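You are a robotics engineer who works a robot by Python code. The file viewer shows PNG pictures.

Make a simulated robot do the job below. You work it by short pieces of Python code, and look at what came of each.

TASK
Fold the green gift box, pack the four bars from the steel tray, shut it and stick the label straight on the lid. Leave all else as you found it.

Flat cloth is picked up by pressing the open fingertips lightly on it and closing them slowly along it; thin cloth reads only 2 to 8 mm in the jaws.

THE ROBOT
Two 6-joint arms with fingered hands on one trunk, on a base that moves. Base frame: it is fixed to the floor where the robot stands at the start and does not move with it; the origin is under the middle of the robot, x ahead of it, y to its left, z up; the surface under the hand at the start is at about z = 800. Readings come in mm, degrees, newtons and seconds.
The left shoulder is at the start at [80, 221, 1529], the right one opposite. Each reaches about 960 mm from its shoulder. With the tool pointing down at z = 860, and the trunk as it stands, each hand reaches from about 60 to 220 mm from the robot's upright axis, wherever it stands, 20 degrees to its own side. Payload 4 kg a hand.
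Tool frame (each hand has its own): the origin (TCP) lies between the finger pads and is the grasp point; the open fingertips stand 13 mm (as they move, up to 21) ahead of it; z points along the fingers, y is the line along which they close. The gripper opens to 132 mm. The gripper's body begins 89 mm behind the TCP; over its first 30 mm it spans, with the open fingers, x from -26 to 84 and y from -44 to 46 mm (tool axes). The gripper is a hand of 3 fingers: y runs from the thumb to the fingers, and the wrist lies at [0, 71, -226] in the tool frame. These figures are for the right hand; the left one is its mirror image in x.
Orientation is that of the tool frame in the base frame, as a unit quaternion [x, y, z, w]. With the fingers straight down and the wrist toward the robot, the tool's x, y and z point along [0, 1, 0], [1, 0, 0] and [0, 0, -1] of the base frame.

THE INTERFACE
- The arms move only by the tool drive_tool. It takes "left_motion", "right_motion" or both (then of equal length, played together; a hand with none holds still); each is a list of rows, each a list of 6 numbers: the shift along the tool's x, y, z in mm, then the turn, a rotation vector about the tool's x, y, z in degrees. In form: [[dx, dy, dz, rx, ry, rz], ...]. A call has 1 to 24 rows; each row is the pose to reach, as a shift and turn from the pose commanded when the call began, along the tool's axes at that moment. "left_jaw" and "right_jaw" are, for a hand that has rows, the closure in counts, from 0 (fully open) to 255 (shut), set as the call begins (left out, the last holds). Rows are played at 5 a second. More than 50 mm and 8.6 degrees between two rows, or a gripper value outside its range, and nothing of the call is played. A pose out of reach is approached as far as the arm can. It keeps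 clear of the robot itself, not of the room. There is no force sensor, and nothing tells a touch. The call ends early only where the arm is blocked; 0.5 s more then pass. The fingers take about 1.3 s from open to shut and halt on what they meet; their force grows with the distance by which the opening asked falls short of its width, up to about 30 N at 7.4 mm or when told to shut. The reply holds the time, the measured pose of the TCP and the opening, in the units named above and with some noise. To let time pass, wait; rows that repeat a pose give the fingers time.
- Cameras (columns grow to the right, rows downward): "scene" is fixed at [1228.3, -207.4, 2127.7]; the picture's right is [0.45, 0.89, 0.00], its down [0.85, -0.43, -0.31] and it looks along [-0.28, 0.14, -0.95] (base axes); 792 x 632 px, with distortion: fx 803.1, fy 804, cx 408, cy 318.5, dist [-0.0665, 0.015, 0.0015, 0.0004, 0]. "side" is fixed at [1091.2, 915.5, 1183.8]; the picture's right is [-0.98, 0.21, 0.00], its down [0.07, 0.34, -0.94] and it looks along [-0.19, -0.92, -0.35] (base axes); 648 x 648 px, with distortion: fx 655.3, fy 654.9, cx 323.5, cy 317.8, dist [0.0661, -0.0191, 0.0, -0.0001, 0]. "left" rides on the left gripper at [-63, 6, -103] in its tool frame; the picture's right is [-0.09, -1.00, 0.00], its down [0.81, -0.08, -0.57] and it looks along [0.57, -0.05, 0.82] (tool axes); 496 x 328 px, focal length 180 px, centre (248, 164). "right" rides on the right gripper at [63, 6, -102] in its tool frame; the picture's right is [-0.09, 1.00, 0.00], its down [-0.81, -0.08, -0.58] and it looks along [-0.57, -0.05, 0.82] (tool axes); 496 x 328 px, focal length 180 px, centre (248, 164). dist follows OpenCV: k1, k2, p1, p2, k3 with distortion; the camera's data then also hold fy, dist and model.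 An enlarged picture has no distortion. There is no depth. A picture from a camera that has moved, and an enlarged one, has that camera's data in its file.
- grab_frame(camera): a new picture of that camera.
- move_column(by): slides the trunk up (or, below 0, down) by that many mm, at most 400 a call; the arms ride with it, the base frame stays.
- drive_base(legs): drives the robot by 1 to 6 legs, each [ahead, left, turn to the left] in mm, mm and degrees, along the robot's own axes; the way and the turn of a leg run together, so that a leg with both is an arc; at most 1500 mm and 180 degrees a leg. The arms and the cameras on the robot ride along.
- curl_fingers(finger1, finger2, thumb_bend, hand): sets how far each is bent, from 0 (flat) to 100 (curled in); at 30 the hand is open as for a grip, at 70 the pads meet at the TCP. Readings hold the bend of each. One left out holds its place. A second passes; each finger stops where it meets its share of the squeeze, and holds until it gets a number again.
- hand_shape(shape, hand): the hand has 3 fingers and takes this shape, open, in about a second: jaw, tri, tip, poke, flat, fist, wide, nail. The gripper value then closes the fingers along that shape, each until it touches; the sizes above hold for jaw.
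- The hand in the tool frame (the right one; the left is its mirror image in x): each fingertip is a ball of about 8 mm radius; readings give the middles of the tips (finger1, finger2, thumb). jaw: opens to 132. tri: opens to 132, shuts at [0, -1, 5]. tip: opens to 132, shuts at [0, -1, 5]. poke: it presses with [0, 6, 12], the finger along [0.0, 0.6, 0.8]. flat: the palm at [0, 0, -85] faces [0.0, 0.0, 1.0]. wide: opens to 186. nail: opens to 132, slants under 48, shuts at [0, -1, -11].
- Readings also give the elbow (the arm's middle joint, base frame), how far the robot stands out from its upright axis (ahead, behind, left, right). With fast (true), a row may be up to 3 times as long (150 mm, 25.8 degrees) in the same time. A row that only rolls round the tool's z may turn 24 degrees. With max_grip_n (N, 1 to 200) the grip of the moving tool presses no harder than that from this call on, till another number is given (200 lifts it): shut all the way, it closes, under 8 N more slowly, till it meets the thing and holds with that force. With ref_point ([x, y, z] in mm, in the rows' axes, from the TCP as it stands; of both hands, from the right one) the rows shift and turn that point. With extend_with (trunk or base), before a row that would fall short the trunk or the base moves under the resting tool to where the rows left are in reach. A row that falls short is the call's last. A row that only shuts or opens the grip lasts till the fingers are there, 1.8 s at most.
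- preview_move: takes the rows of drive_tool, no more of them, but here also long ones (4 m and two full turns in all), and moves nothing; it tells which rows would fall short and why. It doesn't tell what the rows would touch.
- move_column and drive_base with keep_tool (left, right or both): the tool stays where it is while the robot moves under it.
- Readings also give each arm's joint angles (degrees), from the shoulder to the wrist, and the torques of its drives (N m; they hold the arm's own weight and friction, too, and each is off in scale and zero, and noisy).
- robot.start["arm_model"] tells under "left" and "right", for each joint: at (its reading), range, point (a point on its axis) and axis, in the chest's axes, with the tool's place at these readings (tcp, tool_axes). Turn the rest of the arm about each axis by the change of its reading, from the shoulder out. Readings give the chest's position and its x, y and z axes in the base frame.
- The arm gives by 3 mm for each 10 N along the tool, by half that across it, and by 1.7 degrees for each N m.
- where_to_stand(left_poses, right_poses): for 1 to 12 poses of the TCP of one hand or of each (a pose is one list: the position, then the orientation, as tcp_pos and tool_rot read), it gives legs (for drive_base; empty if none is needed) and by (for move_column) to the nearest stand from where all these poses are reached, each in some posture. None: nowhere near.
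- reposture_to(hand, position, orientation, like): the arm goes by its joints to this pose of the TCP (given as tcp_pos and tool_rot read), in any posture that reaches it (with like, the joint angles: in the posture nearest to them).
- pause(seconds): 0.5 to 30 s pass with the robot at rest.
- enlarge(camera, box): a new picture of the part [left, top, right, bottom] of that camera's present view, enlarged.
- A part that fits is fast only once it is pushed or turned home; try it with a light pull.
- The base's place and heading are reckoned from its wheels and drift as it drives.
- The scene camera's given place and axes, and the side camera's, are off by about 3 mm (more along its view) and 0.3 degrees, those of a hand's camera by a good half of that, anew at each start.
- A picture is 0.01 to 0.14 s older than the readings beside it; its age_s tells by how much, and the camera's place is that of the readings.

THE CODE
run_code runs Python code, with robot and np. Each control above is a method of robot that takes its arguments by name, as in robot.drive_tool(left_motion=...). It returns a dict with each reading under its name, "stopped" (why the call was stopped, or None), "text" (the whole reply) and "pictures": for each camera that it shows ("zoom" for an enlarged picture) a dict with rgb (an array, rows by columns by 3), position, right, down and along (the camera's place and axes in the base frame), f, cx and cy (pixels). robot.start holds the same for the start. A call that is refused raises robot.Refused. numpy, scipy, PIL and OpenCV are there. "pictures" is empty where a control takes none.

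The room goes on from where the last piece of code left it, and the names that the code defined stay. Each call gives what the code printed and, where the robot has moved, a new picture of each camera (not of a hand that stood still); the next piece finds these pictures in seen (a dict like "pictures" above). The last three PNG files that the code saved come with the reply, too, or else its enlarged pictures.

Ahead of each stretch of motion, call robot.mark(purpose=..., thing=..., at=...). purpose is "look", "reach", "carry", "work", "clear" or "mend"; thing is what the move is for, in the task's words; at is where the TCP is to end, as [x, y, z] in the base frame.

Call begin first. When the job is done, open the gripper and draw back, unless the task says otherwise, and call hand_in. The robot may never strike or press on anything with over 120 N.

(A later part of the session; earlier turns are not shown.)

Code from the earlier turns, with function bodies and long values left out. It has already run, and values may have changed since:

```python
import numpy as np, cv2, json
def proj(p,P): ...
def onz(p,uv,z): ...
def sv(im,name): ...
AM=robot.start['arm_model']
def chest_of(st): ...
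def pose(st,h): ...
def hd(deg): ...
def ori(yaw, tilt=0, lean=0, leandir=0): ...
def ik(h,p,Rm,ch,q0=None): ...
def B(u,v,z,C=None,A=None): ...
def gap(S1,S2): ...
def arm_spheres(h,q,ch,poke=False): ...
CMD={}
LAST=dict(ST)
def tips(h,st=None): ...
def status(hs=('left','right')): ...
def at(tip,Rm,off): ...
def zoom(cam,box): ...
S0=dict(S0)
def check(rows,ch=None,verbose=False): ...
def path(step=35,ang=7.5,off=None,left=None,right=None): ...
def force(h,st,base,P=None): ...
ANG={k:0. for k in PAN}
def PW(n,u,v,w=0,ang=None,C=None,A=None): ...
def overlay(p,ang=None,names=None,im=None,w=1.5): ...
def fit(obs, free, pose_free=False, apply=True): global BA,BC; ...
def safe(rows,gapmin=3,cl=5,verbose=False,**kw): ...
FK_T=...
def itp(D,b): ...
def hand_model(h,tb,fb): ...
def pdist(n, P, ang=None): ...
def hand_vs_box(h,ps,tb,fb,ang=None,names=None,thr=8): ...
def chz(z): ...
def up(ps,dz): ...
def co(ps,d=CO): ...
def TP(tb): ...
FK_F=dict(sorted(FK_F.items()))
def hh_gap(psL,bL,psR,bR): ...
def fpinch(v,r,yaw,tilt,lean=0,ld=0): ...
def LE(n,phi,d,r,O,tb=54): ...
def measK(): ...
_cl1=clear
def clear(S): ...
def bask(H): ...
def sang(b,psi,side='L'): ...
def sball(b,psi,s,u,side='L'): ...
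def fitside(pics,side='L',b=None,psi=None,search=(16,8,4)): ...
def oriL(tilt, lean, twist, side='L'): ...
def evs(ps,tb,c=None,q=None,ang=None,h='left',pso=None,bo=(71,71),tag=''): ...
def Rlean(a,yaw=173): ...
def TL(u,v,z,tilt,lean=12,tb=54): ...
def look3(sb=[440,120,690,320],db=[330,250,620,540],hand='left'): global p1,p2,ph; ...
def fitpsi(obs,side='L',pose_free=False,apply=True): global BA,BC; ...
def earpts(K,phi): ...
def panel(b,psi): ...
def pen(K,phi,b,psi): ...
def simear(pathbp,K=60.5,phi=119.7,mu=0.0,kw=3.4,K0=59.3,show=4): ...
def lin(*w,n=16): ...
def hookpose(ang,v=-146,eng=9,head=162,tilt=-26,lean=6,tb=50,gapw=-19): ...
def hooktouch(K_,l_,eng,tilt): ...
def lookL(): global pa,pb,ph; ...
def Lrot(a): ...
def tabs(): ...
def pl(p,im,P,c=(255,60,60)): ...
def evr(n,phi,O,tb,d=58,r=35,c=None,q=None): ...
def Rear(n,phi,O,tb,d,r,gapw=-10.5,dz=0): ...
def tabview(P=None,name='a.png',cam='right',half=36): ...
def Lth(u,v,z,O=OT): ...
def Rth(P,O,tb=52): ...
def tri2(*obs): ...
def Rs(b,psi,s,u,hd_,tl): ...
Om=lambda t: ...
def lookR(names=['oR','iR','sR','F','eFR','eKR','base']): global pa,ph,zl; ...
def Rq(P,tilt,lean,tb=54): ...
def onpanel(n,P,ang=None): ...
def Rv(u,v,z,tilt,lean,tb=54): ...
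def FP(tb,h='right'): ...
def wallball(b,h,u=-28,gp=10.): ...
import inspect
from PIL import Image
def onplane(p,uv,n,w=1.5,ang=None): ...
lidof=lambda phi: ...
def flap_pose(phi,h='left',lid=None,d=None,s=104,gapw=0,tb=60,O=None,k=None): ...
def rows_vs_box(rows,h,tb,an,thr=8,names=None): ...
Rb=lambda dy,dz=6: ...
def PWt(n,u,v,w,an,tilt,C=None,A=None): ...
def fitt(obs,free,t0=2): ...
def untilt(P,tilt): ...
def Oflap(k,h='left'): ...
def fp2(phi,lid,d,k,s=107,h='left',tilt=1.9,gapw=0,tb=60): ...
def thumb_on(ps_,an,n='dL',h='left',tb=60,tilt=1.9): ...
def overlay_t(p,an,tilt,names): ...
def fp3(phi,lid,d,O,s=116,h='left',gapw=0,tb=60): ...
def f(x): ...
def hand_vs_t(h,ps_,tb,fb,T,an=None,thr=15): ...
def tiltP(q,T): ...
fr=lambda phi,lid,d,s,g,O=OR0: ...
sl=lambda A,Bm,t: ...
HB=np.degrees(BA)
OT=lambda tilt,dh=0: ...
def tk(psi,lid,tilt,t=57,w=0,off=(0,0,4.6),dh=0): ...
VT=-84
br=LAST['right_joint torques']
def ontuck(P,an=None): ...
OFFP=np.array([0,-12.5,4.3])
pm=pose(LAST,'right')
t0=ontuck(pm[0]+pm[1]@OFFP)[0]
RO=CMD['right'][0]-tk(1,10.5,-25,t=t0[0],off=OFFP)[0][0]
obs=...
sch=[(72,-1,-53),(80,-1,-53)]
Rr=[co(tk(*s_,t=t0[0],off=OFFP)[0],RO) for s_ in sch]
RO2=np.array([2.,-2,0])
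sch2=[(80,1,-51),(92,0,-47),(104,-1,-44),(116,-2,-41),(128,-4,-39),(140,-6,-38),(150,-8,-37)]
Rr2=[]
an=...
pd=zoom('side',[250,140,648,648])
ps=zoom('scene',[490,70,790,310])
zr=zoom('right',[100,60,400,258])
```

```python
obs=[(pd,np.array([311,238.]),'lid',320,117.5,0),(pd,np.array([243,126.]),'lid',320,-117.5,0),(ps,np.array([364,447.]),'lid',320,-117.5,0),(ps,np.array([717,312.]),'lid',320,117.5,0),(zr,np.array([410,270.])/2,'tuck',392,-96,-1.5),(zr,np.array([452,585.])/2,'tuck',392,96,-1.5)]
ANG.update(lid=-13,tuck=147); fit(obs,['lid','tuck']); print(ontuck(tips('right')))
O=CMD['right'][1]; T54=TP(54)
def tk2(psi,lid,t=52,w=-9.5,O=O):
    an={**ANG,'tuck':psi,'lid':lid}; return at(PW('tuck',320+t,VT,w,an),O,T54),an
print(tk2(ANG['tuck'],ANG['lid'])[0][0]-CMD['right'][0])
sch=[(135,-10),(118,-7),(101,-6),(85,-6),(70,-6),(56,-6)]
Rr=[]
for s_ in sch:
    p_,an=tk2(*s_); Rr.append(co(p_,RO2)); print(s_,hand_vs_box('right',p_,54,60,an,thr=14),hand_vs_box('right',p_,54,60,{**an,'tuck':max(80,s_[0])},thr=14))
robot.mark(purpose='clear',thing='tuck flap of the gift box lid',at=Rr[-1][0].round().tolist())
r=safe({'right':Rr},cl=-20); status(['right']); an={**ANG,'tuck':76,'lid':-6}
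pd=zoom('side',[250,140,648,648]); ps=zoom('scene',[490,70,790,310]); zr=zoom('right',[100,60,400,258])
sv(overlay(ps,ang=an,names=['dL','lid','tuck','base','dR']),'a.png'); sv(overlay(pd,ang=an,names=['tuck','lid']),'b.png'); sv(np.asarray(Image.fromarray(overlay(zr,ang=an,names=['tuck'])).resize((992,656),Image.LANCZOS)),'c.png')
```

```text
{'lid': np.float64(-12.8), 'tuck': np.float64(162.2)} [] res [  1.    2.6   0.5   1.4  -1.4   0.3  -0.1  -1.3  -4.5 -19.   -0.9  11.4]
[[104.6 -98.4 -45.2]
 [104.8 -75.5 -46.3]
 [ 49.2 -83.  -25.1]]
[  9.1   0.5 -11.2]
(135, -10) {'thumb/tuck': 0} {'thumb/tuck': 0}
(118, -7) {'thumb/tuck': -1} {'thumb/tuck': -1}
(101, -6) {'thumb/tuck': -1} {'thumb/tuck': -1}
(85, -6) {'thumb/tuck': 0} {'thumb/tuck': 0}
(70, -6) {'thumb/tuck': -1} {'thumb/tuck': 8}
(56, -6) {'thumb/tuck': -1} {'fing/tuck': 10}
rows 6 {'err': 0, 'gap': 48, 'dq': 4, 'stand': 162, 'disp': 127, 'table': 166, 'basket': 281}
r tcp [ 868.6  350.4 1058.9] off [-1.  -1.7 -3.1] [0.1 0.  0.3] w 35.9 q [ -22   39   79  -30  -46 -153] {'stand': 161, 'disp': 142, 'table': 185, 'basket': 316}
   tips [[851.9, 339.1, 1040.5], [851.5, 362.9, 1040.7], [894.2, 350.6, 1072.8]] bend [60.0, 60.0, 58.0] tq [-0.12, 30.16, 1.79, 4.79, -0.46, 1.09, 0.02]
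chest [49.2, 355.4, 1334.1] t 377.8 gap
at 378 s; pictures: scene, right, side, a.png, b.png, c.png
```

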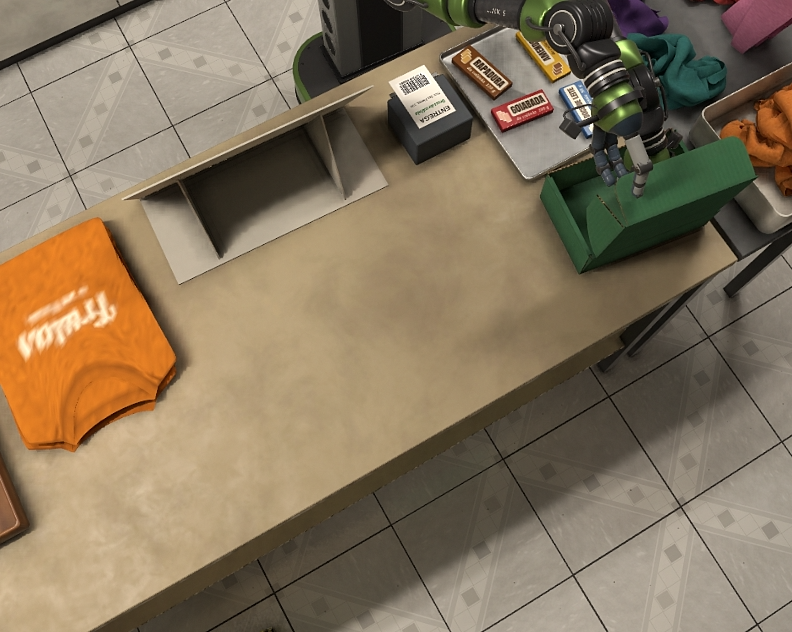

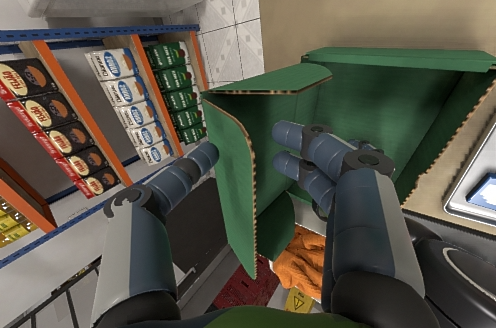

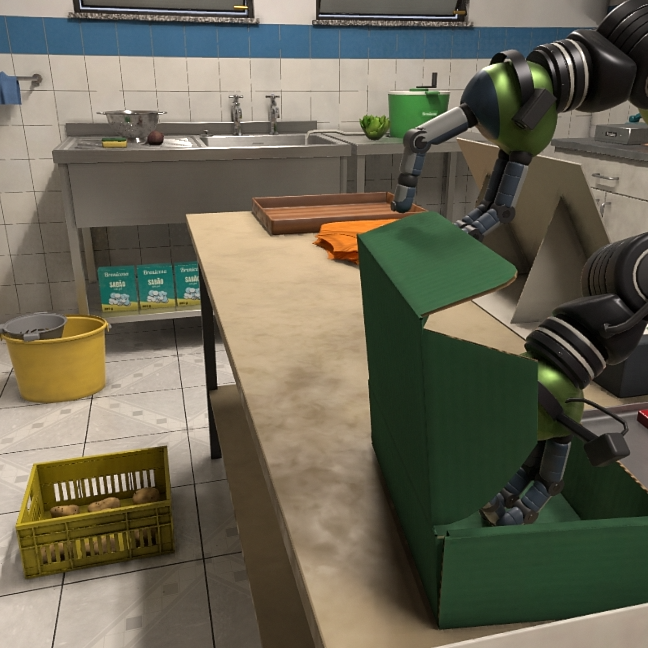

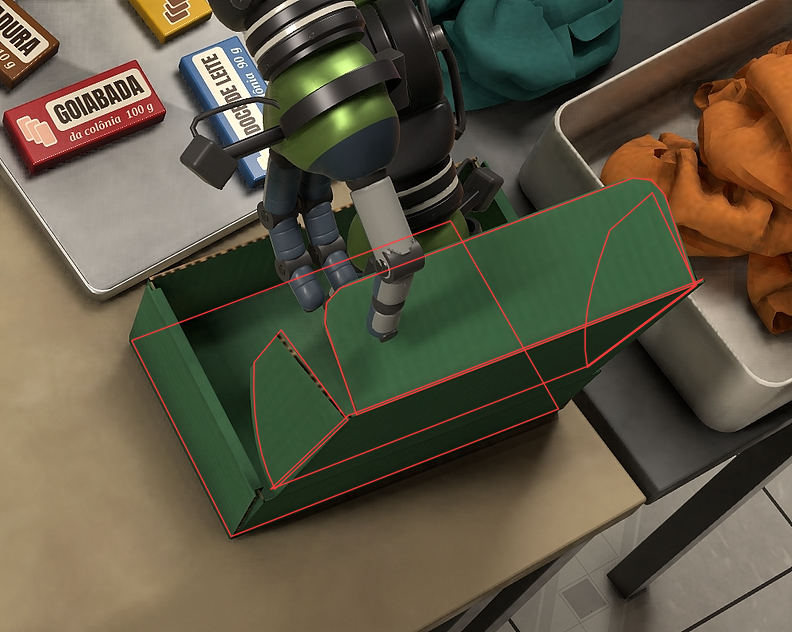

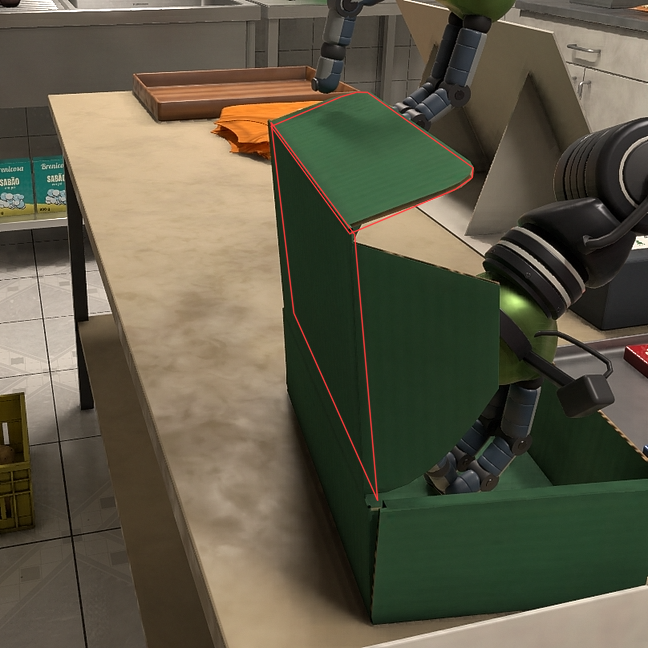

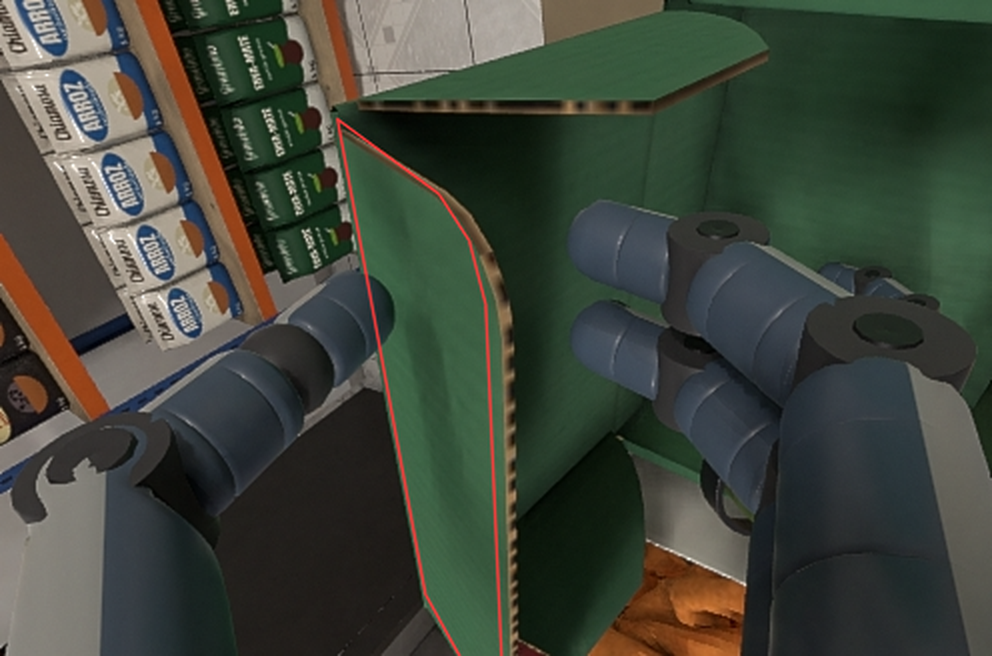

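```python
ANG.update(lid=-6,tuck=77)
pt=zoom('scene',[435,5,625,157]); sv(pt['rgb'],'a.png')
s0=S0['scene']; sv(np.asarray(Image.fromarray(np.asarray(s0['rgb']).astype(np.uint8)[5:157,435:625]).resize((792,632),Image.LANCZOS)),'b.png')
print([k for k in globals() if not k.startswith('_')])
```

```text
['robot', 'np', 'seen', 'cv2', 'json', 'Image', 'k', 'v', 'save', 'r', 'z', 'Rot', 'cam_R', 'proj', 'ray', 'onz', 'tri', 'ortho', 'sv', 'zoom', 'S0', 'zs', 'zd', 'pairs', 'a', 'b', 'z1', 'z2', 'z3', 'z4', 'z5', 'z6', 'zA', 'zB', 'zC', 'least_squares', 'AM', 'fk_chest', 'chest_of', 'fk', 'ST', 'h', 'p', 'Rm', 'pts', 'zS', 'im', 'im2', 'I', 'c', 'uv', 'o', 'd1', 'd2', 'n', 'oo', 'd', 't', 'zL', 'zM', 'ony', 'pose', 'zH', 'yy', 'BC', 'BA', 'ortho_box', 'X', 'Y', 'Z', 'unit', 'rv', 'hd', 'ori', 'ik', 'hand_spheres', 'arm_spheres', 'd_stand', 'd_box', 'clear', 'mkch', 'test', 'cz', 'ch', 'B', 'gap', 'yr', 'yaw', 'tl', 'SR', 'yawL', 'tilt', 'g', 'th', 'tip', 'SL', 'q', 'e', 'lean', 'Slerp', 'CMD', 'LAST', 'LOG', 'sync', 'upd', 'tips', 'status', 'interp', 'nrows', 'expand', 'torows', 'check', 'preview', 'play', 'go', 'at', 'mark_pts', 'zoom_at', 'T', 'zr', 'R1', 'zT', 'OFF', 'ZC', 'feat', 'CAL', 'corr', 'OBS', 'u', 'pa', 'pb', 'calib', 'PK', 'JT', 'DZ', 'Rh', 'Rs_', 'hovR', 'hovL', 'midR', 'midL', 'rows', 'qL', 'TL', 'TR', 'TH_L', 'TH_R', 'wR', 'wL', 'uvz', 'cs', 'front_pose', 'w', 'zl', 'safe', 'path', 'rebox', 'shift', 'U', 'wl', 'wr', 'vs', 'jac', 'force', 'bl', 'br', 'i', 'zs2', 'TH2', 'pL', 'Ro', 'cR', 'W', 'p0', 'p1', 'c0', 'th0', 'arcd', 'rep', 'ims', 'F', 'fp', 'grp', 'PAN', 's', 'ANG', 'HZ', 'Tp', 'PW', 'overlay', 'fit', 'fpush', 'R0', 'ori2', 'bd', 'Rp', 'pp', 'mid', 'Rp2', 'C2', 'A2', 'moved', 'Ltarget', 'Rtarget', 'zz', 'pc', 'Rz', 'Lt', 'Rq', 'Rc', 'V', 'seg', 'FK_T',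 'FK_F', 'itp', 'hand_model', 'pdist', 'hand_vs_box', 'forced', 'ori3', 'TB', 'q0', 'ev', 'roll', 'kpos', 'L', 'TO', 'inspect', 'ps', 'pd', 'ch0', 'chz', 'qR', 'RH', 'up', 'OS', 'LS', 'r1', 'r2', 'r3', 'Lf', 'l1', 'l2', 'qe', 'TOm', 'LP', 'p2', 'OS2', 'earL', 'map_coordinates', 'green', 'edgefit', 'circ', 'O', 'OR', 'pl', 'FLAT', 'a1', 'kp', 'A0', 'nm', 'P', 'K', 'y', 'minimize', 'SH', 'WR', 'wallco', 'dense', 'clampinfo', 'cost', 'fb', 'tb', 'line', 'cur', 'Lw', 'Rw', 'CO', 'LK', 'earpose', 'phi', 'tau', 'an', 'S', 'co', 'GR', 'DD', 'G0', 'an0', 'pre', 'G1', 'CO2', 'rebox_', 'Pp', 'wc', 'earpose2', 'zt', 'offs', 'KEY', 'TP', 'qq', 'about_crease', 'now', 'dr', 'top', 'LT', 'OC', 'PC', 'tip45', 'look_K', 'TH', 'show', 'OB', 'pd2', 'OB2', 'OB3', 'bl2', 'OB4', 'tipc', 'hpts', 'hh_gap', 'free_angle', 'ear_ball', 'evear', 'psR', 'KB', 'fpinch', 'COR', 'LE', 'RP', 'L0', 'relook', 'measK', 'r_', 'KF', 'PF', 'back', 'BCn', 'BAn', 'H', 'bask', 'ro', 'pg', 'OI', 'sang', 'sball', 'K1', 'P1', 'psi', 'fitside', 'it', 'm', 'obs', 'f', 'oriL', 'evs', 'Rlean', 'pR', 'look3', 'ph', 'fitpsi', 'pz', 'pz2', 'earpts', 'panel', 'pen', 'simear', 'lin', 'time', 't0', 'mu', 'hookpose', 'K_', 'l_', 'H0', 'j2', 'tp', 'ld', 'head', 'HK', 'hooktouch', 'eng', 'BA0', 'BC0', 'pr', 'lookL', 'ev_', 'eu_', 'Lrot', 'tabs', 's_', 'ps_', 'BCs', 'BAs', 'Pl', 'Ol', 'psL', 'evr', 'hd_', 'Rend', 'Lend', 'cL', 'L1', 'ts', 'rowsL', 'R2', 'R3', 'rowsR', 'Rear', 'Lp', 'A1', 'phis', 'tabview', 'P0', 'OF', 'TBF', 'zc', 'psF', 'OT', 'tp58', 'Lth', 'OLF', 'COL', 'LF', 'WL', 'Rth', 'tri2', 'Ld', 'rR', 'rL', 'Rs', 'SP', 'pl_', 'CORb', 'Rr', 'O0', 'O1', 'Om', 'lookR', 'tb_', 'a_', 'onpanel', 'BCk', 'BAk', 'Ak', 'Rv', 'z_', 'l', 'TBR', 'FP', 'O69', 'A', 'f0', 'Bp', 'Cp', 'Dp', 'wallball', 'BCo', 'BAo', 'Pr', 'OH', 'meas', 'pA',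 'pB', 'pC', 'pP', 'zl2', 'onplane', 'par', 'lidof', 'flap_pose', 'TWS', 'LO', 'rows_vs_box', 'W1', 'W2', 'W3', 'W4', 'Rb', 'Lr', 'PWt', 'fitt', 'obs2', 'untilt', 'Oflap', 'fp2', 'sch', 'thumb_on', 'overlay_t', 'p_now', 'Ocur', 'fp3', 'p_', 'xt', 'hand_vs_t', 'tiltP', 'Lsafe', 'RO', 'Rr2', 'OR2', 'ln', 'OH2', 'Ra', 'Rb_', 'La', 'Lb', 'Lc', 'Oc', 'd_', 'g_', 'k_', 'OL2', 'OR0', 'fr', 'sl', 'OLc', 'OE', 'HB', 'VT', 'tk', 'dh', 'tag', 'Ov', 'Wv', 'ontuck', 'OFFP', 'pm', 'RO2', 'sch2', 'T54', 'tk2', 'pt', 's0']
at 378 s; pictures: a.png, b.png
```

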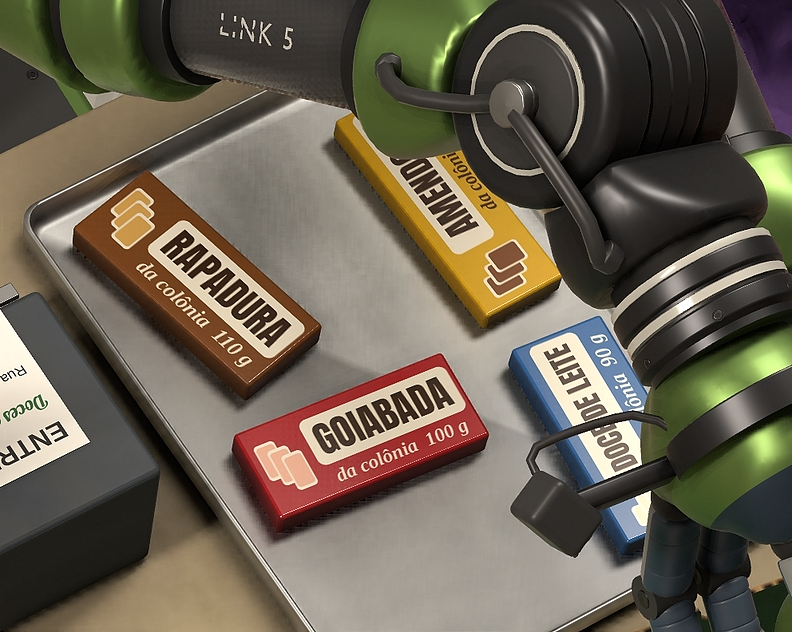

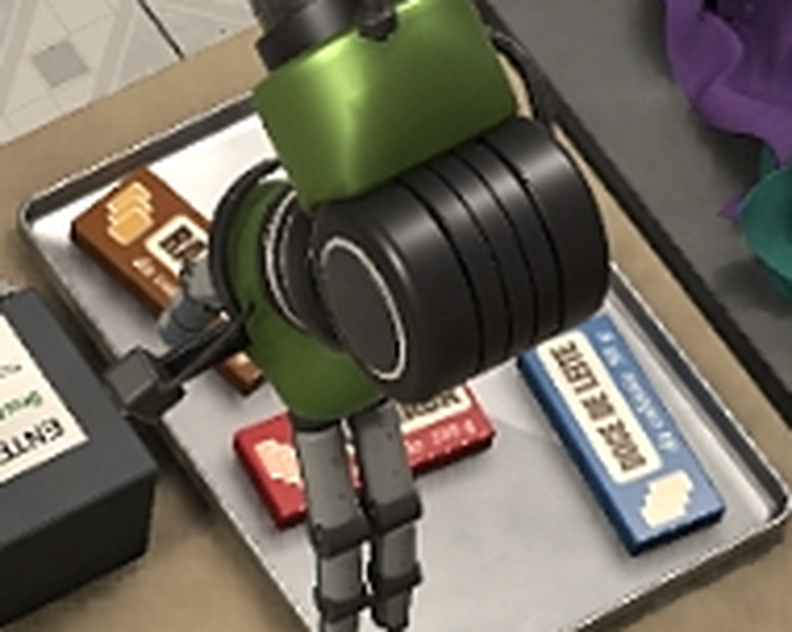

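```python
for top,bot in [((247,381),(245,399)),((281,514),(279,533)),((488,312),(485,329))]:
    Pb=onz(pt,np.array(bot,float),801.5); print([(h,np.round(proj(pt,Pb+[0,0,h])[0]-top,1).tolist()) for h in (14,16,18,20)])
CORN={'brown':[(76,224),(148,169),(321,328),(247,381)],'red':[(234,436),(281,514),(489,430),(442,353)],'yellow':[(335,122),(407,82),(560,272),(488,312)],'blue':[(512,350),(600,316),(725,502),(632,538)]}
BAR={}
for k,c in CORN.items():
    P=np.array([onz(pt,np.array(x,float),818) for x in c]); ax=(P[3]+P[2]-P[0]-P[1])/2; w=(P[1]+P[2]-P[0]-P[3])/2
    BAR[k]=dict(c=P.mean(0),a=np.degrees(np.arctan2(ax[1],ax[0])),L=np.linalg.norm(ax),W=np.linalg.norm(w)); print(k,P.mean(0).round(1),round(BAR[k]['a'],1),round(BAR[k]['L'],1),round(BAR[k]['W'],1))
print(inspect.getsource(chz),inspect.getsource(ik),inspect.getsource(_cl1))
print([ (b,itp(FK_T,b).round().tolist(),itp(FK_F,b).round().tolist()) for b in (50,54,57)])
```

```text
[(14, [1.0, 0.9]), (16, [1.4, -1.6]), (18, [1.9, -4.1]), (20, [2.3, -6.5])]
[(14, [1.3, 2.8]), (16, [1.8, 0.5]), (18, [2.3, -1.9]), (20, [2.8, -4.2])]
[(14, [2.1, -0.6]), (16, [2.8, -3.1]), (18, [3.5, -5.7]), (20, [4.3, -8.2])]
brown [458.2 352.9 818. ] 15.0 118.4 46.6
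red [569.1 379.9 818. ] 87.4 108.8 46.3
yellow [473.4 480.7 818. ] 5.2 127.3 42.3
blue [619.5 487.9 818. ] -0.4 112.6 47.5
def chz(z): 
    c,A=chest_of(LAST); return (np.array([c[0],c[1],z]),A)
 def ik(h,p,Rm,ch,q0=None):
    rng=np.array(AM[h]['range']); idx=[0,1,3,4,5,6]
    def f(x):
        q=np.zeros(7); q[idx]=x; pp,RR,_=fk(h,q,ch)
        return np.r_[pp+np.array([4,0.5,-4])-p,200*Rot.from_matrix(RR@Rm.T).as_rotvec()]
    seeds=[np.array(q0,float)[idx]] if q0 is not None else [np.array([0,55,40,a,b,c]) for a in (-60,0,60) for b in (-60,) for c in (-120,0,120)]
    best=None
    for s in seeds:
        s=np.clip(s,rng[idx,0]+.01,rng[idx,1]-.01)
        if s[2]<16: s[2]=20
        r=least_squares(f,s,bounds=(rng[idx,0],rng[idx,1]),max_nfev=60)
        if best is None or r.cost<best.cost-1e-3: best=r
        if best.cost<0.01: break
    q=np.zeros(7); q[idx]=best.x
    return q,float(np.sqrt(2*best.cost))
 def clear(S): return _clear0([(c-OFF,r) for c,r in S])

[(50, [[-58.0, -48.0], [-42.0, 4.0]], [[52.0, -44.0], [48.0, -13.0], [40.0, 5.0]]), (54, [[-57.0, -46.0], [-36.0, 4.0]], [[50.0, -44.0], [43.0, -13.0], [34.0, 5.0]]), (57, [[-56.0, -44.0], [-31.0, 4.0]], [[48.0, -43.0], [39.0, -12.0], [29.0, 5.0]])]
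at 378 s; pictures: none, as the robot has not moved
```

```python
def gori(axis_deg,lean,tilt=0): return ori(axis_deg-90,tilt,lean,axis_deg)
def bar_pick(k,lean,back=12,z=817,a=None):
    b=BAR[k]; a=b['a'] if a is None else a; return np.array([*(b['c'][:2]-back*hd(a)[:2]),z]),gori(a,lean)
def tryik(h,ps_,ch,seeds):
    best=None
    for s in seeds:
        q,e=ik(h,*ps_,ch,np.array(s,float))
        if best is None or e<best[1]-.2: best=(q,e)
    return best
seeds=[[0,40,0,70,-20,-90,-90],[-20,10,0,110,-30,-100,-60],[-20,10,0,110,-30,-70,-160]]
for lean in (6,10):
  for cz_ in (1333,1280,1230,1180):
    ch=chz(cz_); print('lean',lean,'chest',cz_)
    for nm,ps_ in [('blue',bar_pick('blue',lean)),('yellow',bar_pick('yellow',lean)),('brown',bar_pick('brown',lean)),('red',bar_pick('red',lean,a=-92.6)),('redup',up(bar_pick('red',lean,a=-92.6),90)),('yelup',up(bar_pick('yellow',lean),90)),('brup',up(bar_pick('brown',lean),90)),('L',(B(-15,40,818),gori(HB,lean))),('R',(B(-15,-34,818),gori(HB,lean))),('Rup',(B(-15,-34,910),gori(HB,lean)))]:
        q,e=tryik('left',ps_,ch,seeds); S=arm_spheres('left',q,ch); print('   ',nm,'e%.0f'%e,q[[0,1,3,4,5,6]].round().astype(int),list(clear(S).values()))
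print(AM['left']['range'])
```

```text
lean 6 chest 1333
    blue e0 [ -19   17   89  -42 -110  -83] [273, 161, 19, 75]
    yellow e25 [ -27   -6  115  -41 -115  -75] [292, 160, 11, 66]
    brown e74 [ -42   -2  108  -31 -115  -48] [216, 45, -6, 141]
    red e0 [ -23    5  105   -9  -71 -157] [271, 110, 19, 107]
    redup e0 [ -23   10  115   -9  -85 -160] [280, 135, 109, 102]
    yelup e59 [ -26   -7  129  -45 -115  -84] [328, 184, 87, 108]
    brup e111 [ -41   -5  123  -35 -115  -56] [240, 70, 71, 153]
    L e14 [-14  61  12 -41 -75 -67] [338, 236, 49, 101]
    R e24 [-20  61  12 -40 -77 -63] [273, 190, 52, 155]
    Rup e3 [-20  68  12 -40 -87 -69] [285, 231, 138, 212]
lean 6 chest 1280
    blue e3 [ -19   18   96  -45 -115  -89] [274, 161, 18, 56]
    yellow e45 [ -26   -7  124  -43 -115  -80] [305, 162, 3, 54]
    brown e96 [ -41   -4  117  -34 -115  -53] [234, 53, -13, 124]
    red e0 [ -23    7  111   -9  -79 -159] [271, 110, 19, 80]
    redup e0 [ -23   14  119   -8  -94 -161] [280, 135, 78, 67]
    yelup e79 [ -26   -6  136  -48 -115  -90] [336, 187, 78, 97]
    brup e131 [ -42   -5  130  -39 -115  -61] [245, 71, 62, 135]
    L e1 [-14  65  12 -41 -81 -71] [341, 243, 46, 108]
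    R e11 [-20  65  12 -40 -83 -66] [278, 193, 48, 164]
    Rup e0 [-20  65  29 -40 -98 -77] [287, 232, 137, 214]
lean 6 chest 1230
    blue e23 [ -19   19  103  -47 -115  -95] [278, 157, 10, 37]
    yellow e64 [ -26   -7  131  -45 -115  -86] [316, 162, -4, 43]
    brown e116 [ -41   -5  125  -36 -115  -58] [240, 59, -21, 116]
    red e0 [ -23   11  116   -8  -87 -160] [271, 110, 19, 61]
    redup e0 [ -23   20  122   -9 -102 -162] [280, 135, 32, 47]
    yelup e98 [ -28   -4  141  -53 -115  -97] [337, 188, 69, 85]
    brup e150 [ -43   -3  135  -44 -115  -67] [249, 71, 53, 123]
    L e0 [-14  59  33 -40 -93 -81] [340, 233, 45, 109]
    R e1 [-20  69  12 -40 -88 -69] [279, 196, 45, 171]
    Rup e0 [ -20   65   36  -41 -104  -82] [285, 232, 137, 214]
lean 6 chest 1180
    blue e41 [ -20   20  108  -50 -115 -101] [278, 150, -4, 36]
    yellow e83 [ -27   -6  137  -49 -115  -92] [321, 159, -13, 36]
    brown e135 [ -42   -5  131  -40 -115  -62] [246, 64, -22, 117]
    red e0 [ -23   15  119   -9  -95 -161] [270, 110, 14, 52]
    redup e0 [ -23   26  123   -9 -109 -163] [280, 135, -12, 46]
    yelup e115 [ -31    1  143  -63 -115 -106] [322, 186, 63, 82]
    brup e167 [ -46    1  138  -55 -115  -77] [247, 68, 47, 121]
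    L e0 [-14  59  42 -41 -99 -86] [341, 216, 45, 109]
    R e0 [-20  64  30 -40 -99 -78] [280, 193, 45, 172]
    Rup e0 [ -20   67   39  -42 -108  -86] [284, 218, 137, 189]
lean 10 chest 1333
    blue e0 [ -20   14   92  -43 -108  -80] [271, 160, 19, 74]
    yellow e17 [ -29   -7  116  -43 -115  -71] [289, 156, 13, 71]
    brown e69 [ -44   -2  108  -34 -115  -46] [215, 43, -4, 144]
    red e0 [ -21    4  105   -5  -69 -158] [286, 113, 19, 105]
    redup e0 [ -21    9  115   -4  -84 -159] [293, 137, 109, 102]
    yelup e51 [ -28   -7  130  -46 -115  -82] [327, 182, 90, 111]
    brup e104 [ -43   -5  123  -38 -115  -55] [239, 69, 73, 156]
    L e5 [-14  60  12 -43 -74 -65] [335, 230, 46, 102]
    R e15 [-20  61  12 -42 -76 -60] [269, 187, 49, 157]
    Rup e0 [-20  59  30 -41 -92 -72] [278, 225, 137, 210]
lean 10 chest 1280
    blue e0 [ -20   16   98  -45 -114  -86] [271, 160, 19, 58]
    yellow e37 [ -28   -7  125  -44 -115  -77] [303, 159, 6, 58]
    brown e90 [ -43   -4  117  -36 -115  -51] [232, 51, -11, 128]
    red e0 [ -21    7  112   -4  -78 -159] [286, 113, 19, 76]
    redup e0 [ -21   14  120   -4  -93 -160] [293, 137, 79, 64]
    yelup e70 [ -28   -7  136  -49 -115  -88] [336, 185, 81, 100]
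    brup e124 [ -44   -5  130  -42 -115  -60] [244, 70, 65, 137]
    L e0 [-14  55  33 -41 -86 -75] [335, 232, 45, 105]
    R e2 [-20  65  12 -41 -82 -64] [273, 191, 45, 166]
    Rup e0 [-20  59  40 -41 -99 -78] [279, 225, 137, 210]
lean 10 chest 1230
    blue e14 [ -20   17  105  -47 -115  -92] [275, 157, 13, 41]
    yellow e56 [ -28   -7  132  -47 -115  -83] [314, 160, -1, 47]
    brown e109 [ -43   -5  125  -39 -115  -56] [238, 57, -18, 120]
    red e0 [ -21   10  117   -4  -86 -159] [286, 113, 19, 57]
    redup e0 [ -21   19  122   -4 -101 -160] [293, 137, 32, 42]
    yelup e88 [ -29   -4  142  -54 -115  -94] [338, 186, 72, 88]
    brup e142 [ -45   -3  135  -48 -115  -66] [247, 70, 57, 126]
    L e0 [-14  53  43 -41 -94 -81] [336, 221, 45, 105]
    R e0 [-20  59  33 -41 -94 -73] [274, 190, 45, 167]
    Rup e0 [ -20   60   45  -42 -104  -83] [278, 224, 137, 191]
lean 10 chest 1180
    blue e32 [ -20   19  110  -50 -115  -98] [277, 151, -1, 39]
    yellow e74 [ -28   -6  138  -50 -115  -89] [321, 158, -10, 39]
    brown e127 [ -44   -5  131  -43 -115  -61] [244, 62, -22, 120]
    red e0 [ -21   15  120   -4  -94 -160] [286, 113, 14, 49]
    redup e0 [ -21   25  124   -4 -109 -161] [293, 137, -13, 38]
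    yelup e105 [ -32    0  144  -63 -115 -103] [326, 185, 65, 83]
    brup e158 [ -48    1  137  -59 -115  -77] [244, 67, 50, 124]
    L e0 [-14  55  50 -42 -99 -86] [337, 205, 45, 101]
    R e0 [ -20   59   41  -42 -100  -79] [274, 178, 45, 144]
    Rup e0 [ -20   63   48  -44 -108  -87] [277, 199, 137, 166]
[[-107.0, 107.0], [-66.0, 124.0], [0.0, 0.0], [2.0, 147.0], [-164.0, 164.0], [-115.0, 115.0], [-172.0, 172.0]]
at 378 s; pictures: none, as the robot has not moved
```

```python
def gori2(axis_deg,lean,sgn,tilt=0): return ori(axis_deg+90*sgn,tilt,lean,axis_deg)
def bar_pick2(k,lean,sgn,back=10,z=817,a=None):
    b=BAR[k]; a=b['a'] if a is None else a; return np.array([*(b['c'][:2]-back*hd(a)[:2]),z]),gori2(a,lean,sgn)
sd=[[0,40,0,70,a,-80,c] for a in (-25,25) for c in (-100,0,100)]
for h,sgn in (('left',1),('right',-1),('right',1)):
  for lean,cz_ in ((8,1333),(8,1280),(8,1380)):
    ch=chz(cz_); print(h,sgn,'lean',lean,'chest',cz_)
    for nm,ps_ in [('blue',bar_pick2('blue',lean,sgn)),('yellow',bar_pick2('yellow',lean,sgn)),('yelup',up(bar_pick2('yellow',lean,sgn),50)),('brown',bar_pick2('brown',lean,sgn)),('brup',up(bar_pick2('brown',lean,sgn),50)),('L',(B(-12,38,818),gori2(HB,lean,sgn))),('R',(B(-12,-36,818),gori2(HB,lean,sgn))),('Rup',(B(-12,-36,910),gori2(HB,lean,sgn)))]:
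        q,e=tryik(h,ps_,ch,sd); S=arm_spheres(h,q,ch); print('   ',nm,'e%.0f'%e,q[[0,1,3,4,5,6]].round().astype(int),list(clear(S).values()))
```

```text
left 1 lean 8 chest 1333
    blue e0 [  -2   12   96 -140   97  -82] [355, 176, 19, 51]
    yellow e0 [ -6 -11 122  38 -93 106] [340, 166, 19, 61]
    yelup e0 [  -6   -8  128   38 -101  112] [342, 186, 69, 72]
    brown e0 [-32  -8 119  22 -77 135] [210, 50, 19, 141]
    brup e0 [-32  -5 125  22 -85 138] [215, 90, 69, 146]
    L e7 [  -2   61   12 -137   72 -109] [424, 265, 47, 100]
    R e7 [  -8   61   12 -137   67 -105] [362, 218, 47, 158]
    Rup e0 [  -8   55   40 -140   85  -90] [354, 259, 137, 187]
left 1 lean 8 chest 1280
    blue e0 [  -2   14  102 -139  103  -77] [355, 176, 19, 33]
    yellow e0 [  -6   -8  128   39 -101  112] [340, 166, 19, 61]
    yelup e0 [  -6   -4  133   40 -108  118] [342, 186, 69, 72]
    brown e0 [-32  -5 125  22 -85 139] [210, 50, 19, 117]
    brup e0 [-32  -1 130  22 -94 142] [215, 90, 69, 116]
    L e0 [  -2   56   30 -139   83 -100] [428, 270, 45, 100]
    R e0 [  -8   56   30 -140   79  -95] [367, 223, 45, 161]
    Rup e0 [  -8   55   47 -140   92  -84] [354, 259, 137, 178]
left 1 lean 8 chest 1380
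    blue e0 [  -2   11   89 -140   91  -87] [355, 176, 19, 51]
    yellow e0 [ -6 -12 115  38 -87 101] [340, 166, 19, 61]
    yelup e0 [ -6 -11 122  38 -94 107] [342, 186, 69, 72]
    brown e0 [-32  -9 112  23 -69 132] [210, 50, 19, 164]
    brup e0 [-32  -8 119  22 -77 135] [215, 90, 69, 173]
    L e21 [  -2   57   12 -136   66 -113] [414, 256, 52, 100]
    R e22 [  -9   57   12 -135   62 -109] [353, 208, 52, 154]
    Rup e0 [  -8   57   27 -139   77  -96] [354, 259, 137, 187]
right -1 lean 8 chest 1333
    blue e0 [-32  24  78  30 -75 119] [200, 110, 19, 75]
    yellow e0 [-41   6 104  28 -80 126] [236, 132, 19, 83]
    yelup e0 [-41   8 109  27 -87 129] [233, 154, 69, 115]
    brown e0 [-24  -5 116  38 -94 105] [147, 23, 19, 207]
    brup e0 [ -24   -3  122   39 -101  111] [158, 41, 69, 224]
    L e37 [ -23   61   12 -137   47  -88] [191, 202, 53, 115]
    R e15 [ -17   61   12 -138   54  -91] [155, 192, 49, 171]
    Rup e0 [-17  59  31  36 -70 103] [156, 241, 137, 216]
right -1 lean 8 chest 1280
    blue e0 [-32  26  85  29 -82 123] [179, 76, 19, 75]
    yellow e0 [-41   8 110  27 -87 130] [210, 114, 19, 83]
    yelup e0 [-41  12 114  27 -94 133] [206, 124, 69, 115]
    brown e0 [ -24   -2  122   39 -102  111] [147, 23, 19, 207]
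    brup e0 [ -24    2  128   41 -109  117] [159, 41, 69, 224]
    L e23 [-23  65  12  40 -52  97] [177, 203, 49, 116]
    R e1 [-17  65  12  40 -60  94] [145, 194, 45, 173]
    Rup e0 [-17  58  41  35 -78 109] [135, 186, 137, 216]
right -1 lean 8 chest 1380
    blue e0 [-32  24  71  32 -68 115] [214, 141, 19, 75]
    yellow e0 [-41   5  97  29 -73 122] [250, 144, 19, 83]
    yelup e0 [-41   6 104  28 -80 126] [255, 158, 69, 115]
    brown e0 [-24  -7 109  38 -88 100] [147, 23, 19, 207]
    brup e0 [-24  -5 116  38 -95 106] [158, 41, 69, 224]
    L e53 [ -23   57   12 -134   42  -93] [201, 194, 60, 116]
    R e30 [ -18   57   12 -135   49  -95] [164, 184, 54, 170]
    Rup e3 [ -17   64   12 -140   59  -87] [198, 239, 138, 215]
right 1 lean 8 chest 1333
    blue e0 [ -43   41   50  -35 -112  -51] [258, 170, 19, 51]
    yellow e43 [ -53   15   88  -37 -115  -56] [252, 147, 2, 68]
    yelup e65 [ -53   13   98  -40 -115  -62] [250, 151, 45, 76]
    brown e13 [ -45    0  109  -43 -115  -76] [203, 41, 14, 194]
    brup e33 [ -44   -1  117  -45 -115  -81] [199, 70, 57, 206]
    L e82 [-31  62  12 -35 -79 -43] [238, 186, 70, 111]
    R e55 [-27  62  12 -37 -81 -47] [213, 151, 62, 167]
    Rup e35 [-27  69  12 -37 -90 -52] [237, 206, 145, 188]
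right 1 lean 8 chest 1280
    blue e19 [ -43   41   56  -38 -115  -57] [241, 124, 9, 48]
    yellow e66 [ -53   13   98  -40 -115  -62] [228, 135, -5, 74]
    yelup e85 [ -53   13  105  -44 -115  -68] [229, 142, 38, 79]
    brown e34 [ -44   -1  118  -45 -115  -82] [193, 28, 6, 200]
    brup e52 [ -44    0  125  -47 -115  -87] [191, 57, 49, 211]
    L e70 [-31  66  12 -35 -84 -45] [229, 196, 63, 109]
    R e43 [-27  66  12 -37 -87 -50] [202, 162, 56, 166]
    Rup e27 [-27  73  12 -37 -95 -55] [223, 212, 142, 187]
right 1 lean 8 chest 1380
    blue e0 [ -43   44   37  -34 -104  -45] [278, 176, 19, 51]
    yellow e20 [ -54   18   78  -35 -115  -50] [274, 157, 10, 63]
    yelup e44 [ -53   15   89  -37 -115  -56] [271, 162, 51, 72]
    brown e0 [ -45    1  102  -41 -113  -70] [210, 50, 19, 190]
    brup e14 [ -45    0  110  -43 -115  -76] [208, 81, 64, 201]
    L e96 [-31  59  12 -35 -74 -40] [249, 177, 75, 114]
    R e69 [-27  58  12 -37 -76 -44] [225, 140, 70, 169]
    Rup e44 [-27  65  12 -37 -86 -50] [251, 200, 149, 190]
at 378 s; pictures: none, as the robot has not moved
```

```python
RP=(B(0,-42,812),ori(170,-10,5,90)); ch=chest_of(LAST)
def sweep_eval(O,s,d,tb=60,verbose=False):
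    worst={}; q=np.array(LAST['left_joint angles'],float); qR,_=ik('right',*RP,ch,np.array(LAST['right_joint angles'],float)); SR=arm_spheres('right',qR,ch); E=0; G=999
    for phi,lid in [(75,-6),(100,-6),(125,-7),(148,-9),(167,-13)]:
        ps_,an=fp3(phi,lid,d,O,s=s,tb=tb); 
        M=hand_model('left',tb,tb); M['thumb']=M['thumb'][1:]
        for k,L in M.items():
            P=np.array([c for c,r in L])@ps_[1].T+ps_[0]; rr=np.array([r for c,r in L])
            for n in ('lid','tuck','dL','sL','oL','K','F'):
                worst[k+'/'+n]=min(worst.get(k+'/'+n,99),(pdist(n,P,an)[0]-rr).min())
        q,e=ik('left',*ps_,ch,q); S=arm_spheres('left',q,ch); E=max(E,e); G=min(G,gap(S,SR),hh_gap(ps_,(tb,tb),RP,(72,72)))
    return {k:int(v) for k,v in worst.items() if v<14},round(E),G,q[[4,5,6]].round()
for hd_,tl,ln,ld in [(-165,-40,0,-90),(-165,-40,15,-90),(-150,-30,15,-90),(-150,-35,25,-90),(-135,-15,25,-45),(-120,0,40,-25),(-120,10,45,-15)]:
    for s_ in (70,):
        print(hd_,tl,ln,ld,s_,*sweep_eval(ori(hd_,tl,ln,ld),s_,52))
```

```text
-165 -40 0 -90 70 {'thumb/dL': -8} 0 -45 [ -55.  -34. -124.]
-165 -40 15 -90 70 {'thumb/dL': 1} 0 -17 [ -41.  -33. -124.]
-150 -30 15 -90 70 {'thumb/lid': 13, 'thumb/dL': 2, 'body/tuck': 3} 0 -2 [ -42.  -52. -119.]
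-150 -35 25 -90 70 {'thumb/dL': 3, 'body/tuck': 13} 0 1 [ -38.  -50. -114.]
-135 -15 25 -45 70 {'thumb/dL': 4, 'body/tuck': 9} 0 8 [ -40.  -58. -103.]
-120 0 40 -25 70 {'thumb/dL': 5} 0 17 [-33. -57. -90.]
-120 10 45 -15 70 {'thumb/dL': 5} 0 25 [-29. -53. -94.]
at 378 s; pictures: none, as the robot has not moved
```

```python
for hd_,tl,ln,ld in [(-150,-20,35,-70),(-150,-10,42,-50),(-140,-5,42,-45),(-135,0,45,-40),(-140,0,48,-35),(-150,0,50,-35),(-160,-10,45,-50),(-160,0,52,-35)]:
    for s_ in (70,78):
        print(hd_,tl,ln,ld,s_,*sweep_eval(ori(hd_,tl,ln,ld),s_,52))
```

```text
-150 -20 35 -70 70 {'thumb/lid': 13, 'thumb/dL': 3} 0 42 [ -17.  -47. -121.]
-150 -20 35 -70 78 {'thumb/lid': 13, 'thumb/dL': 3, 'body/tuck': 12} 0 47 [ -17.  -47. -121.]
-150 -10 42 -50 70 {'thumb/dL': 4} 0 40 [ -13.  -38. -121.]
-150 -10 42 -50 78 {'thumb/dL': 4} 0 45 [ -13.  -38. -121.]
-140 -5 42 -45 70 {'thumb/dL': 4} 0 41 [ -16.  -45. -113.]
-140 -5 42 -45 78 {'thumb/dL': 4} 0 46 [ -16.  -46. -113.]
-135 0 45 -40 70 {'thumb/dL': 4} 0 42 [ -14.  -46. -110.]
-135 0 45 -40 78 {'thumb/dL': 4} 0 46 [ -13.  -47. -110.]
-140 0 48 -35 70 {'thumb/dL': 5} 0 33 [ -17.  -38. -111.]
-140 0 48 -35 78 {'thumb/dL': 5} 0 38 [ -17.  -39. -111.]
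-150 0 50 -35 70 {'thumb/dL': 5} 0 36 [ -10.  -29. -123.]
-150 0 50 -35 78 {'thumb/dL': 5} 0 39 [ -10.  -30. -123.]
-160 -10 45 -50 70 {'thumb/dL': 4} 0 40 [   0.  -27. -137.]
-160 -10 45 -50 78 {'thumb/dL': 4} 0 44 [   0.  -28. -137.]
-160 0 52 -35 70 {'thumb/dL': 5} 0 38 [   4.  -20. -143.]
-160 0 52 -35 78 {'thumb/dL': 5} 0 42 [   4.  -21. -143.]
at 378 s; pictures: none, as the robot has not moved
```

```python
OF2=ori(-150,-10,42,-50); OLc=CMD['left'][1]; ORc=CMD['right'][1]; ANG.update(dL=75.5,dR=87)
fl=lambda d,g,O=OF2,s=78: fp3(75.5,-6,d,O,s=s,gapw=g)[0]
Lw=[(B(0,25,838),OLc),(B(-18,48,905),sl(OLc,OF2,.3)),(B(-40,105,950),sl(OLc,OF2,.7)),fl(105,16),fl(75,13),fl(56,7)]
Rw=[(CMD['right'][0]+np.array([-22,0,6.]),ORc),(CMD['right'][0]+np.array([-62,6,-4.]),sl(ORc,RP[1],.15)),(B(-32,-62,985),sl(ORc,RP[1],.5)),(B(-12,-47,880),sl(ORc,RP[1],.92)),(B(0,-42,826),RP[1]),(B(0,-42,796),RP[1])]
rows=path([24,40,42,42,28,14],8.4,{'left':TP(60)},left=Lw,right=Rw)
print(rows_vs_box({'left':rows['left'][2:]},'left',60,ANG,thr=14),rows_vs_box({'right':rows['right'][:-3]},'right',68,ANG,thr=14),rows_vs_box({'right':rows['right'][:3]},'right',60,ANG,thr=14))
check(rows,verbose=True); print([hh_gap(a,(60,60),b,(66,66)) for a,b in zip(rows['left'],rows['right'])])
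```

```text
{'thumb/dL': 7} {'thumb/tuck': -3, 'fing/tuck': 5, 'thumb/base': 13, 'fing/table': 10, 'fing/base': 7} {'thumb/tuck': 7}
 0 | l e 0.0 dq  2 [ -11   40   50  -20  -44 -146] [352, 227, 38, 91] | r e 0.0 dq  2 [ -22   39   81  -31  -48 -153] [163, 140, 183, 316] gap 65
 1 | l e 0.0 dq  4 [ -11   39   54  -19  -47 -148] [351, 239, 59, 99] | r e 0.0 dq  3 [ -22   38   84  -30  -50 -154] [165, 136, 177, 315] gap 51
 2 | l e 0.0 dq 13 [  -9   35   66  -15  -52 -148] [365, 264, 90, 98] | r e 0.0 dq  4 [ -23   36   87  -30  -54 -154] [169, 131, 170, 306] gap 60
 3 | l e 0.0 dq 10 [  -7   31   76  -12  -55 -147] [381, 275, 121, 105] | r e 0.0 dq  4 [ -24   35   90  -30  -58 -154] [172, 128, 163, 299] gap 69
 4 | l e 0.0 dq  8 [  -3   28   85   -7  -55 -145] [415, 287, 136, 93] | r e 0.0 dq  4 [ -25   35   86  -31  -59 -150] [176, 129, 164, 267] gap 67
 5 | l e 0.0 dq  7 [   1   24   91   -3  -54 -142] [450, 300, 126, 80] | r e 0.0 dq  5 [ -26   35   81  -31  -60 -146] [179, 131, 167, 237] gap 77
 6 | l e 0.0 dq  2 [   4   24   90   -1  -52 -141] [468, 306, 126, 79] | r e 0.0 dq  8 [ -26   37   73  -30  -59 -142] [178, 136, 162, 219] gap 89
 7 | l e 0.0 dq  2 [   6   25   90    1  -49 -139] [486, 312, 127, 79] | r e 0.0 dq  9 [ -25   40   64  -30  -56 -139] [176, 144, 131, 204] gap 107
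 8 | l e 0.0 dq  3 [   7   25   88    3  -47 -138] [492, 319, 128, 80] | r e 0.0 dq 11 [ -25   44   53  -30  -53 -135] [176, 160, 99, 193] gap 127
 9 | l e 0.0 dq  3 [   7   27   85    2  -45 -137] [488, 317, 133, 86] | r e 0.0 dq 10 [ -24   46   43  -31  -48 -131] [177, 174, 73, 189] gap 125
10 | l e 0.0 dq  3 [   6   29   82    1  -44 -136] [485, 316, 140, 90] | r e 0.0 dq 15 [ -24   52   28  -35  -41 -125] [181, 183, 47, 189] gap 121
11 | l e 0.0 dq  1 [   5   29   80    1  -43 -135] [483, 315, 143, 89] | r e 0.0 dq  6 [ -24   54   22  -38  -38 -121] [183, 180, 37, 188] gap 119
12 | l e 0.0 dq  1 [   5   30   79    0  -42 -135] [481, 314, 146, 88] | r e 1.2 dq 10 [ -24   58   12  -44  -33 -114] [190, 178, 27, 183] gap 121
13 | l e 0.0 dq  1 [   4   31   78    0  -42 -134] [479, 313, 149, 88] | r e 4.7 dq  2 [ -24   57   12  -45  -32 -112] [187, 168, 18, 180] gap 124
rows 14 {'err': 4.7, 'gap': 51, 'dq': 14, 'stand': 163, 'disp': 128, 'table': 18, 'basket': 79}
[69, 58, 71, 76, 94, 107, 119, 121, 122, 113, 108, 106, 106, 107]
at 378 s; pictures: none, as the robot has not moved
```

```python
ORP=ori(170,-14,5,90)
Rw=[(CMD['right'][0]+np.array([-22,0,7.]),ORc),(CMD['right'][0]+np.array([-62,6,-2.]),sl(ORc,ORP,.15)),(B(-32,-62,985),sl(ORc,ORP,.5)),(B(-12,-47,880),sl(ORc,ORP,.92)),(B(-2,-41,827),ORP),(B(-2,-41,798),ORP)]
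rows=path([24,40,42,42,28,15],8.4,{'left':TP(60)},left=Lw,right=Rw)
cl_=rows_vs_box({'left':rows['left'][2:]},'left',60,ANG,thr=14); c1=rows_vs_box({'right':rows['right'][:4]},'right',59,ANG,thr=14); c2=rows_vs_box({'right':rows['right'][4:-3]},'right',68,ANG,thr=14); c3=hand_vs_box('right',(B(-2,-41,812),ORP),72,72,ANG,thr=14)
print(cl_,c1,c2,c3); W=check(rows)
assert min([*cl_.values(),*c1.values(),*c2.values()])>=5 and W['err']<1
robot.mark(purpose='reach',thing='left dust flap of the gift box (right hand holds the box down)',at=Lw[-1][0].round().tolist())
r=safe({h:v[:4] for h,v in rows.items()},cl=-20,left_jaw=190); r=safe({h:v[4:] for h,v in rows.items()},cl=-20,right_jaw=255); status(); print(force('right',LAST,br)); bl=LAST['left_joint torques']
thumb_on(pose(LAST,'left'),ANG,tilt=0)
pd=zoom('side',[250,140,648,648]); ps=zoom('scene',[490,70,790,310]); an=ANG; zl=zoom('left',[130,40,400,219])
sv(overlay(ps,ang=an,names=['dL','lid','tuck','base','dR']),'a.png'); sv(overlay(pd,ang=an,names=['dL','lid','base']),'b.png'); sv(np.asarray(Image.fromarray(overlay(zl,ang=an,names=['dL'])).resize((992,656),Image.LANCZOS)),'c.png')
```

```text
{'thumb/dL': 7} {'thumb/tuck': 8} {} {'thumb/table': 3, 'thumb/base': 0, 'fing/table': -1, 'fing/base': -4, 'cam/eFR': 11, 'cam/oR': 11, 'cam/sR': 8, 'cam/iR': 9}
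rows 13 {'err': 0, 'gap': 51, 'dq': 12, 'stand': 163, 'disp': 127, 'table': 15, 'basket': 79}
rows 4 {'err': 0, 'gap': 51, 'dq': 12, 'stand': 163, 'disp': 127, 'table': 38, 'basket': 91}
rows 9 {'err': 0, 'gap': 66, 'dq': 10, 'stand': 175, 'disp': 123, 'table': 15, 'basket': 76}
l tcp [865.3 572.7 962.8] off [-2.7 -0.1  2.1] [ 0.3 -0.1  0.1] w 32.9 q [   4   30   80   -1  -42 -134] {'stand': 479, 'disp': 312, 'table': 144, 'basket': 89}
   tips [[845.5, 563.1, 945.1], [853.0, 547.0, 960.2], [886.5, 585.7, 966.0]] bend [60.0, 60.0, 60.0] tq [-0.2, 12.44, -4.11, 5.48, 0.31, 1.17, -0.18]
r tcp [832.5 401.9 813.9] off [ 5.9 -0.9 15.9] [-0.3 -1.3  0.4] w 0.1 q [ -25   48   31  -43  -38 -118] {'stand': 181, 'disp': 162, 'table': 29, 'basket': 175}
   tips [[830.1, 389.9, 811.0], [834.5, 413.7, 812.0], [834.4, 402.4, 813.0]] bend [74.0, 73.0, 75.0] tq [-5.21, 1.24, 1.78, -5.36, 3.29, -1.45, 0.48]
chest [51.4, 356.2, 1332.7] t 383.2 gap 118
(array([-13.2,   6.9, -26.3]), array([-2.7,  9.6, -4.6, -0.1,  0.2, -0.2]))
[[80, 59, -16, 8, 6], [88, 63, -22, 8, 12], [95, 67, -29, 8, 19], [103, 71, -35, 8, 25], [111, 76, -42, 8, 32], [119, 80, -49, 8, 40], [119, 80, -49, 12, 37], [125, 95, -45, 10, 40], [132, 110, -41, 10, 46], [139, 125, -37, 10, 56]]
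at 383 s; pictures: scene, right, left, side, a.png, b.png, c.png
```

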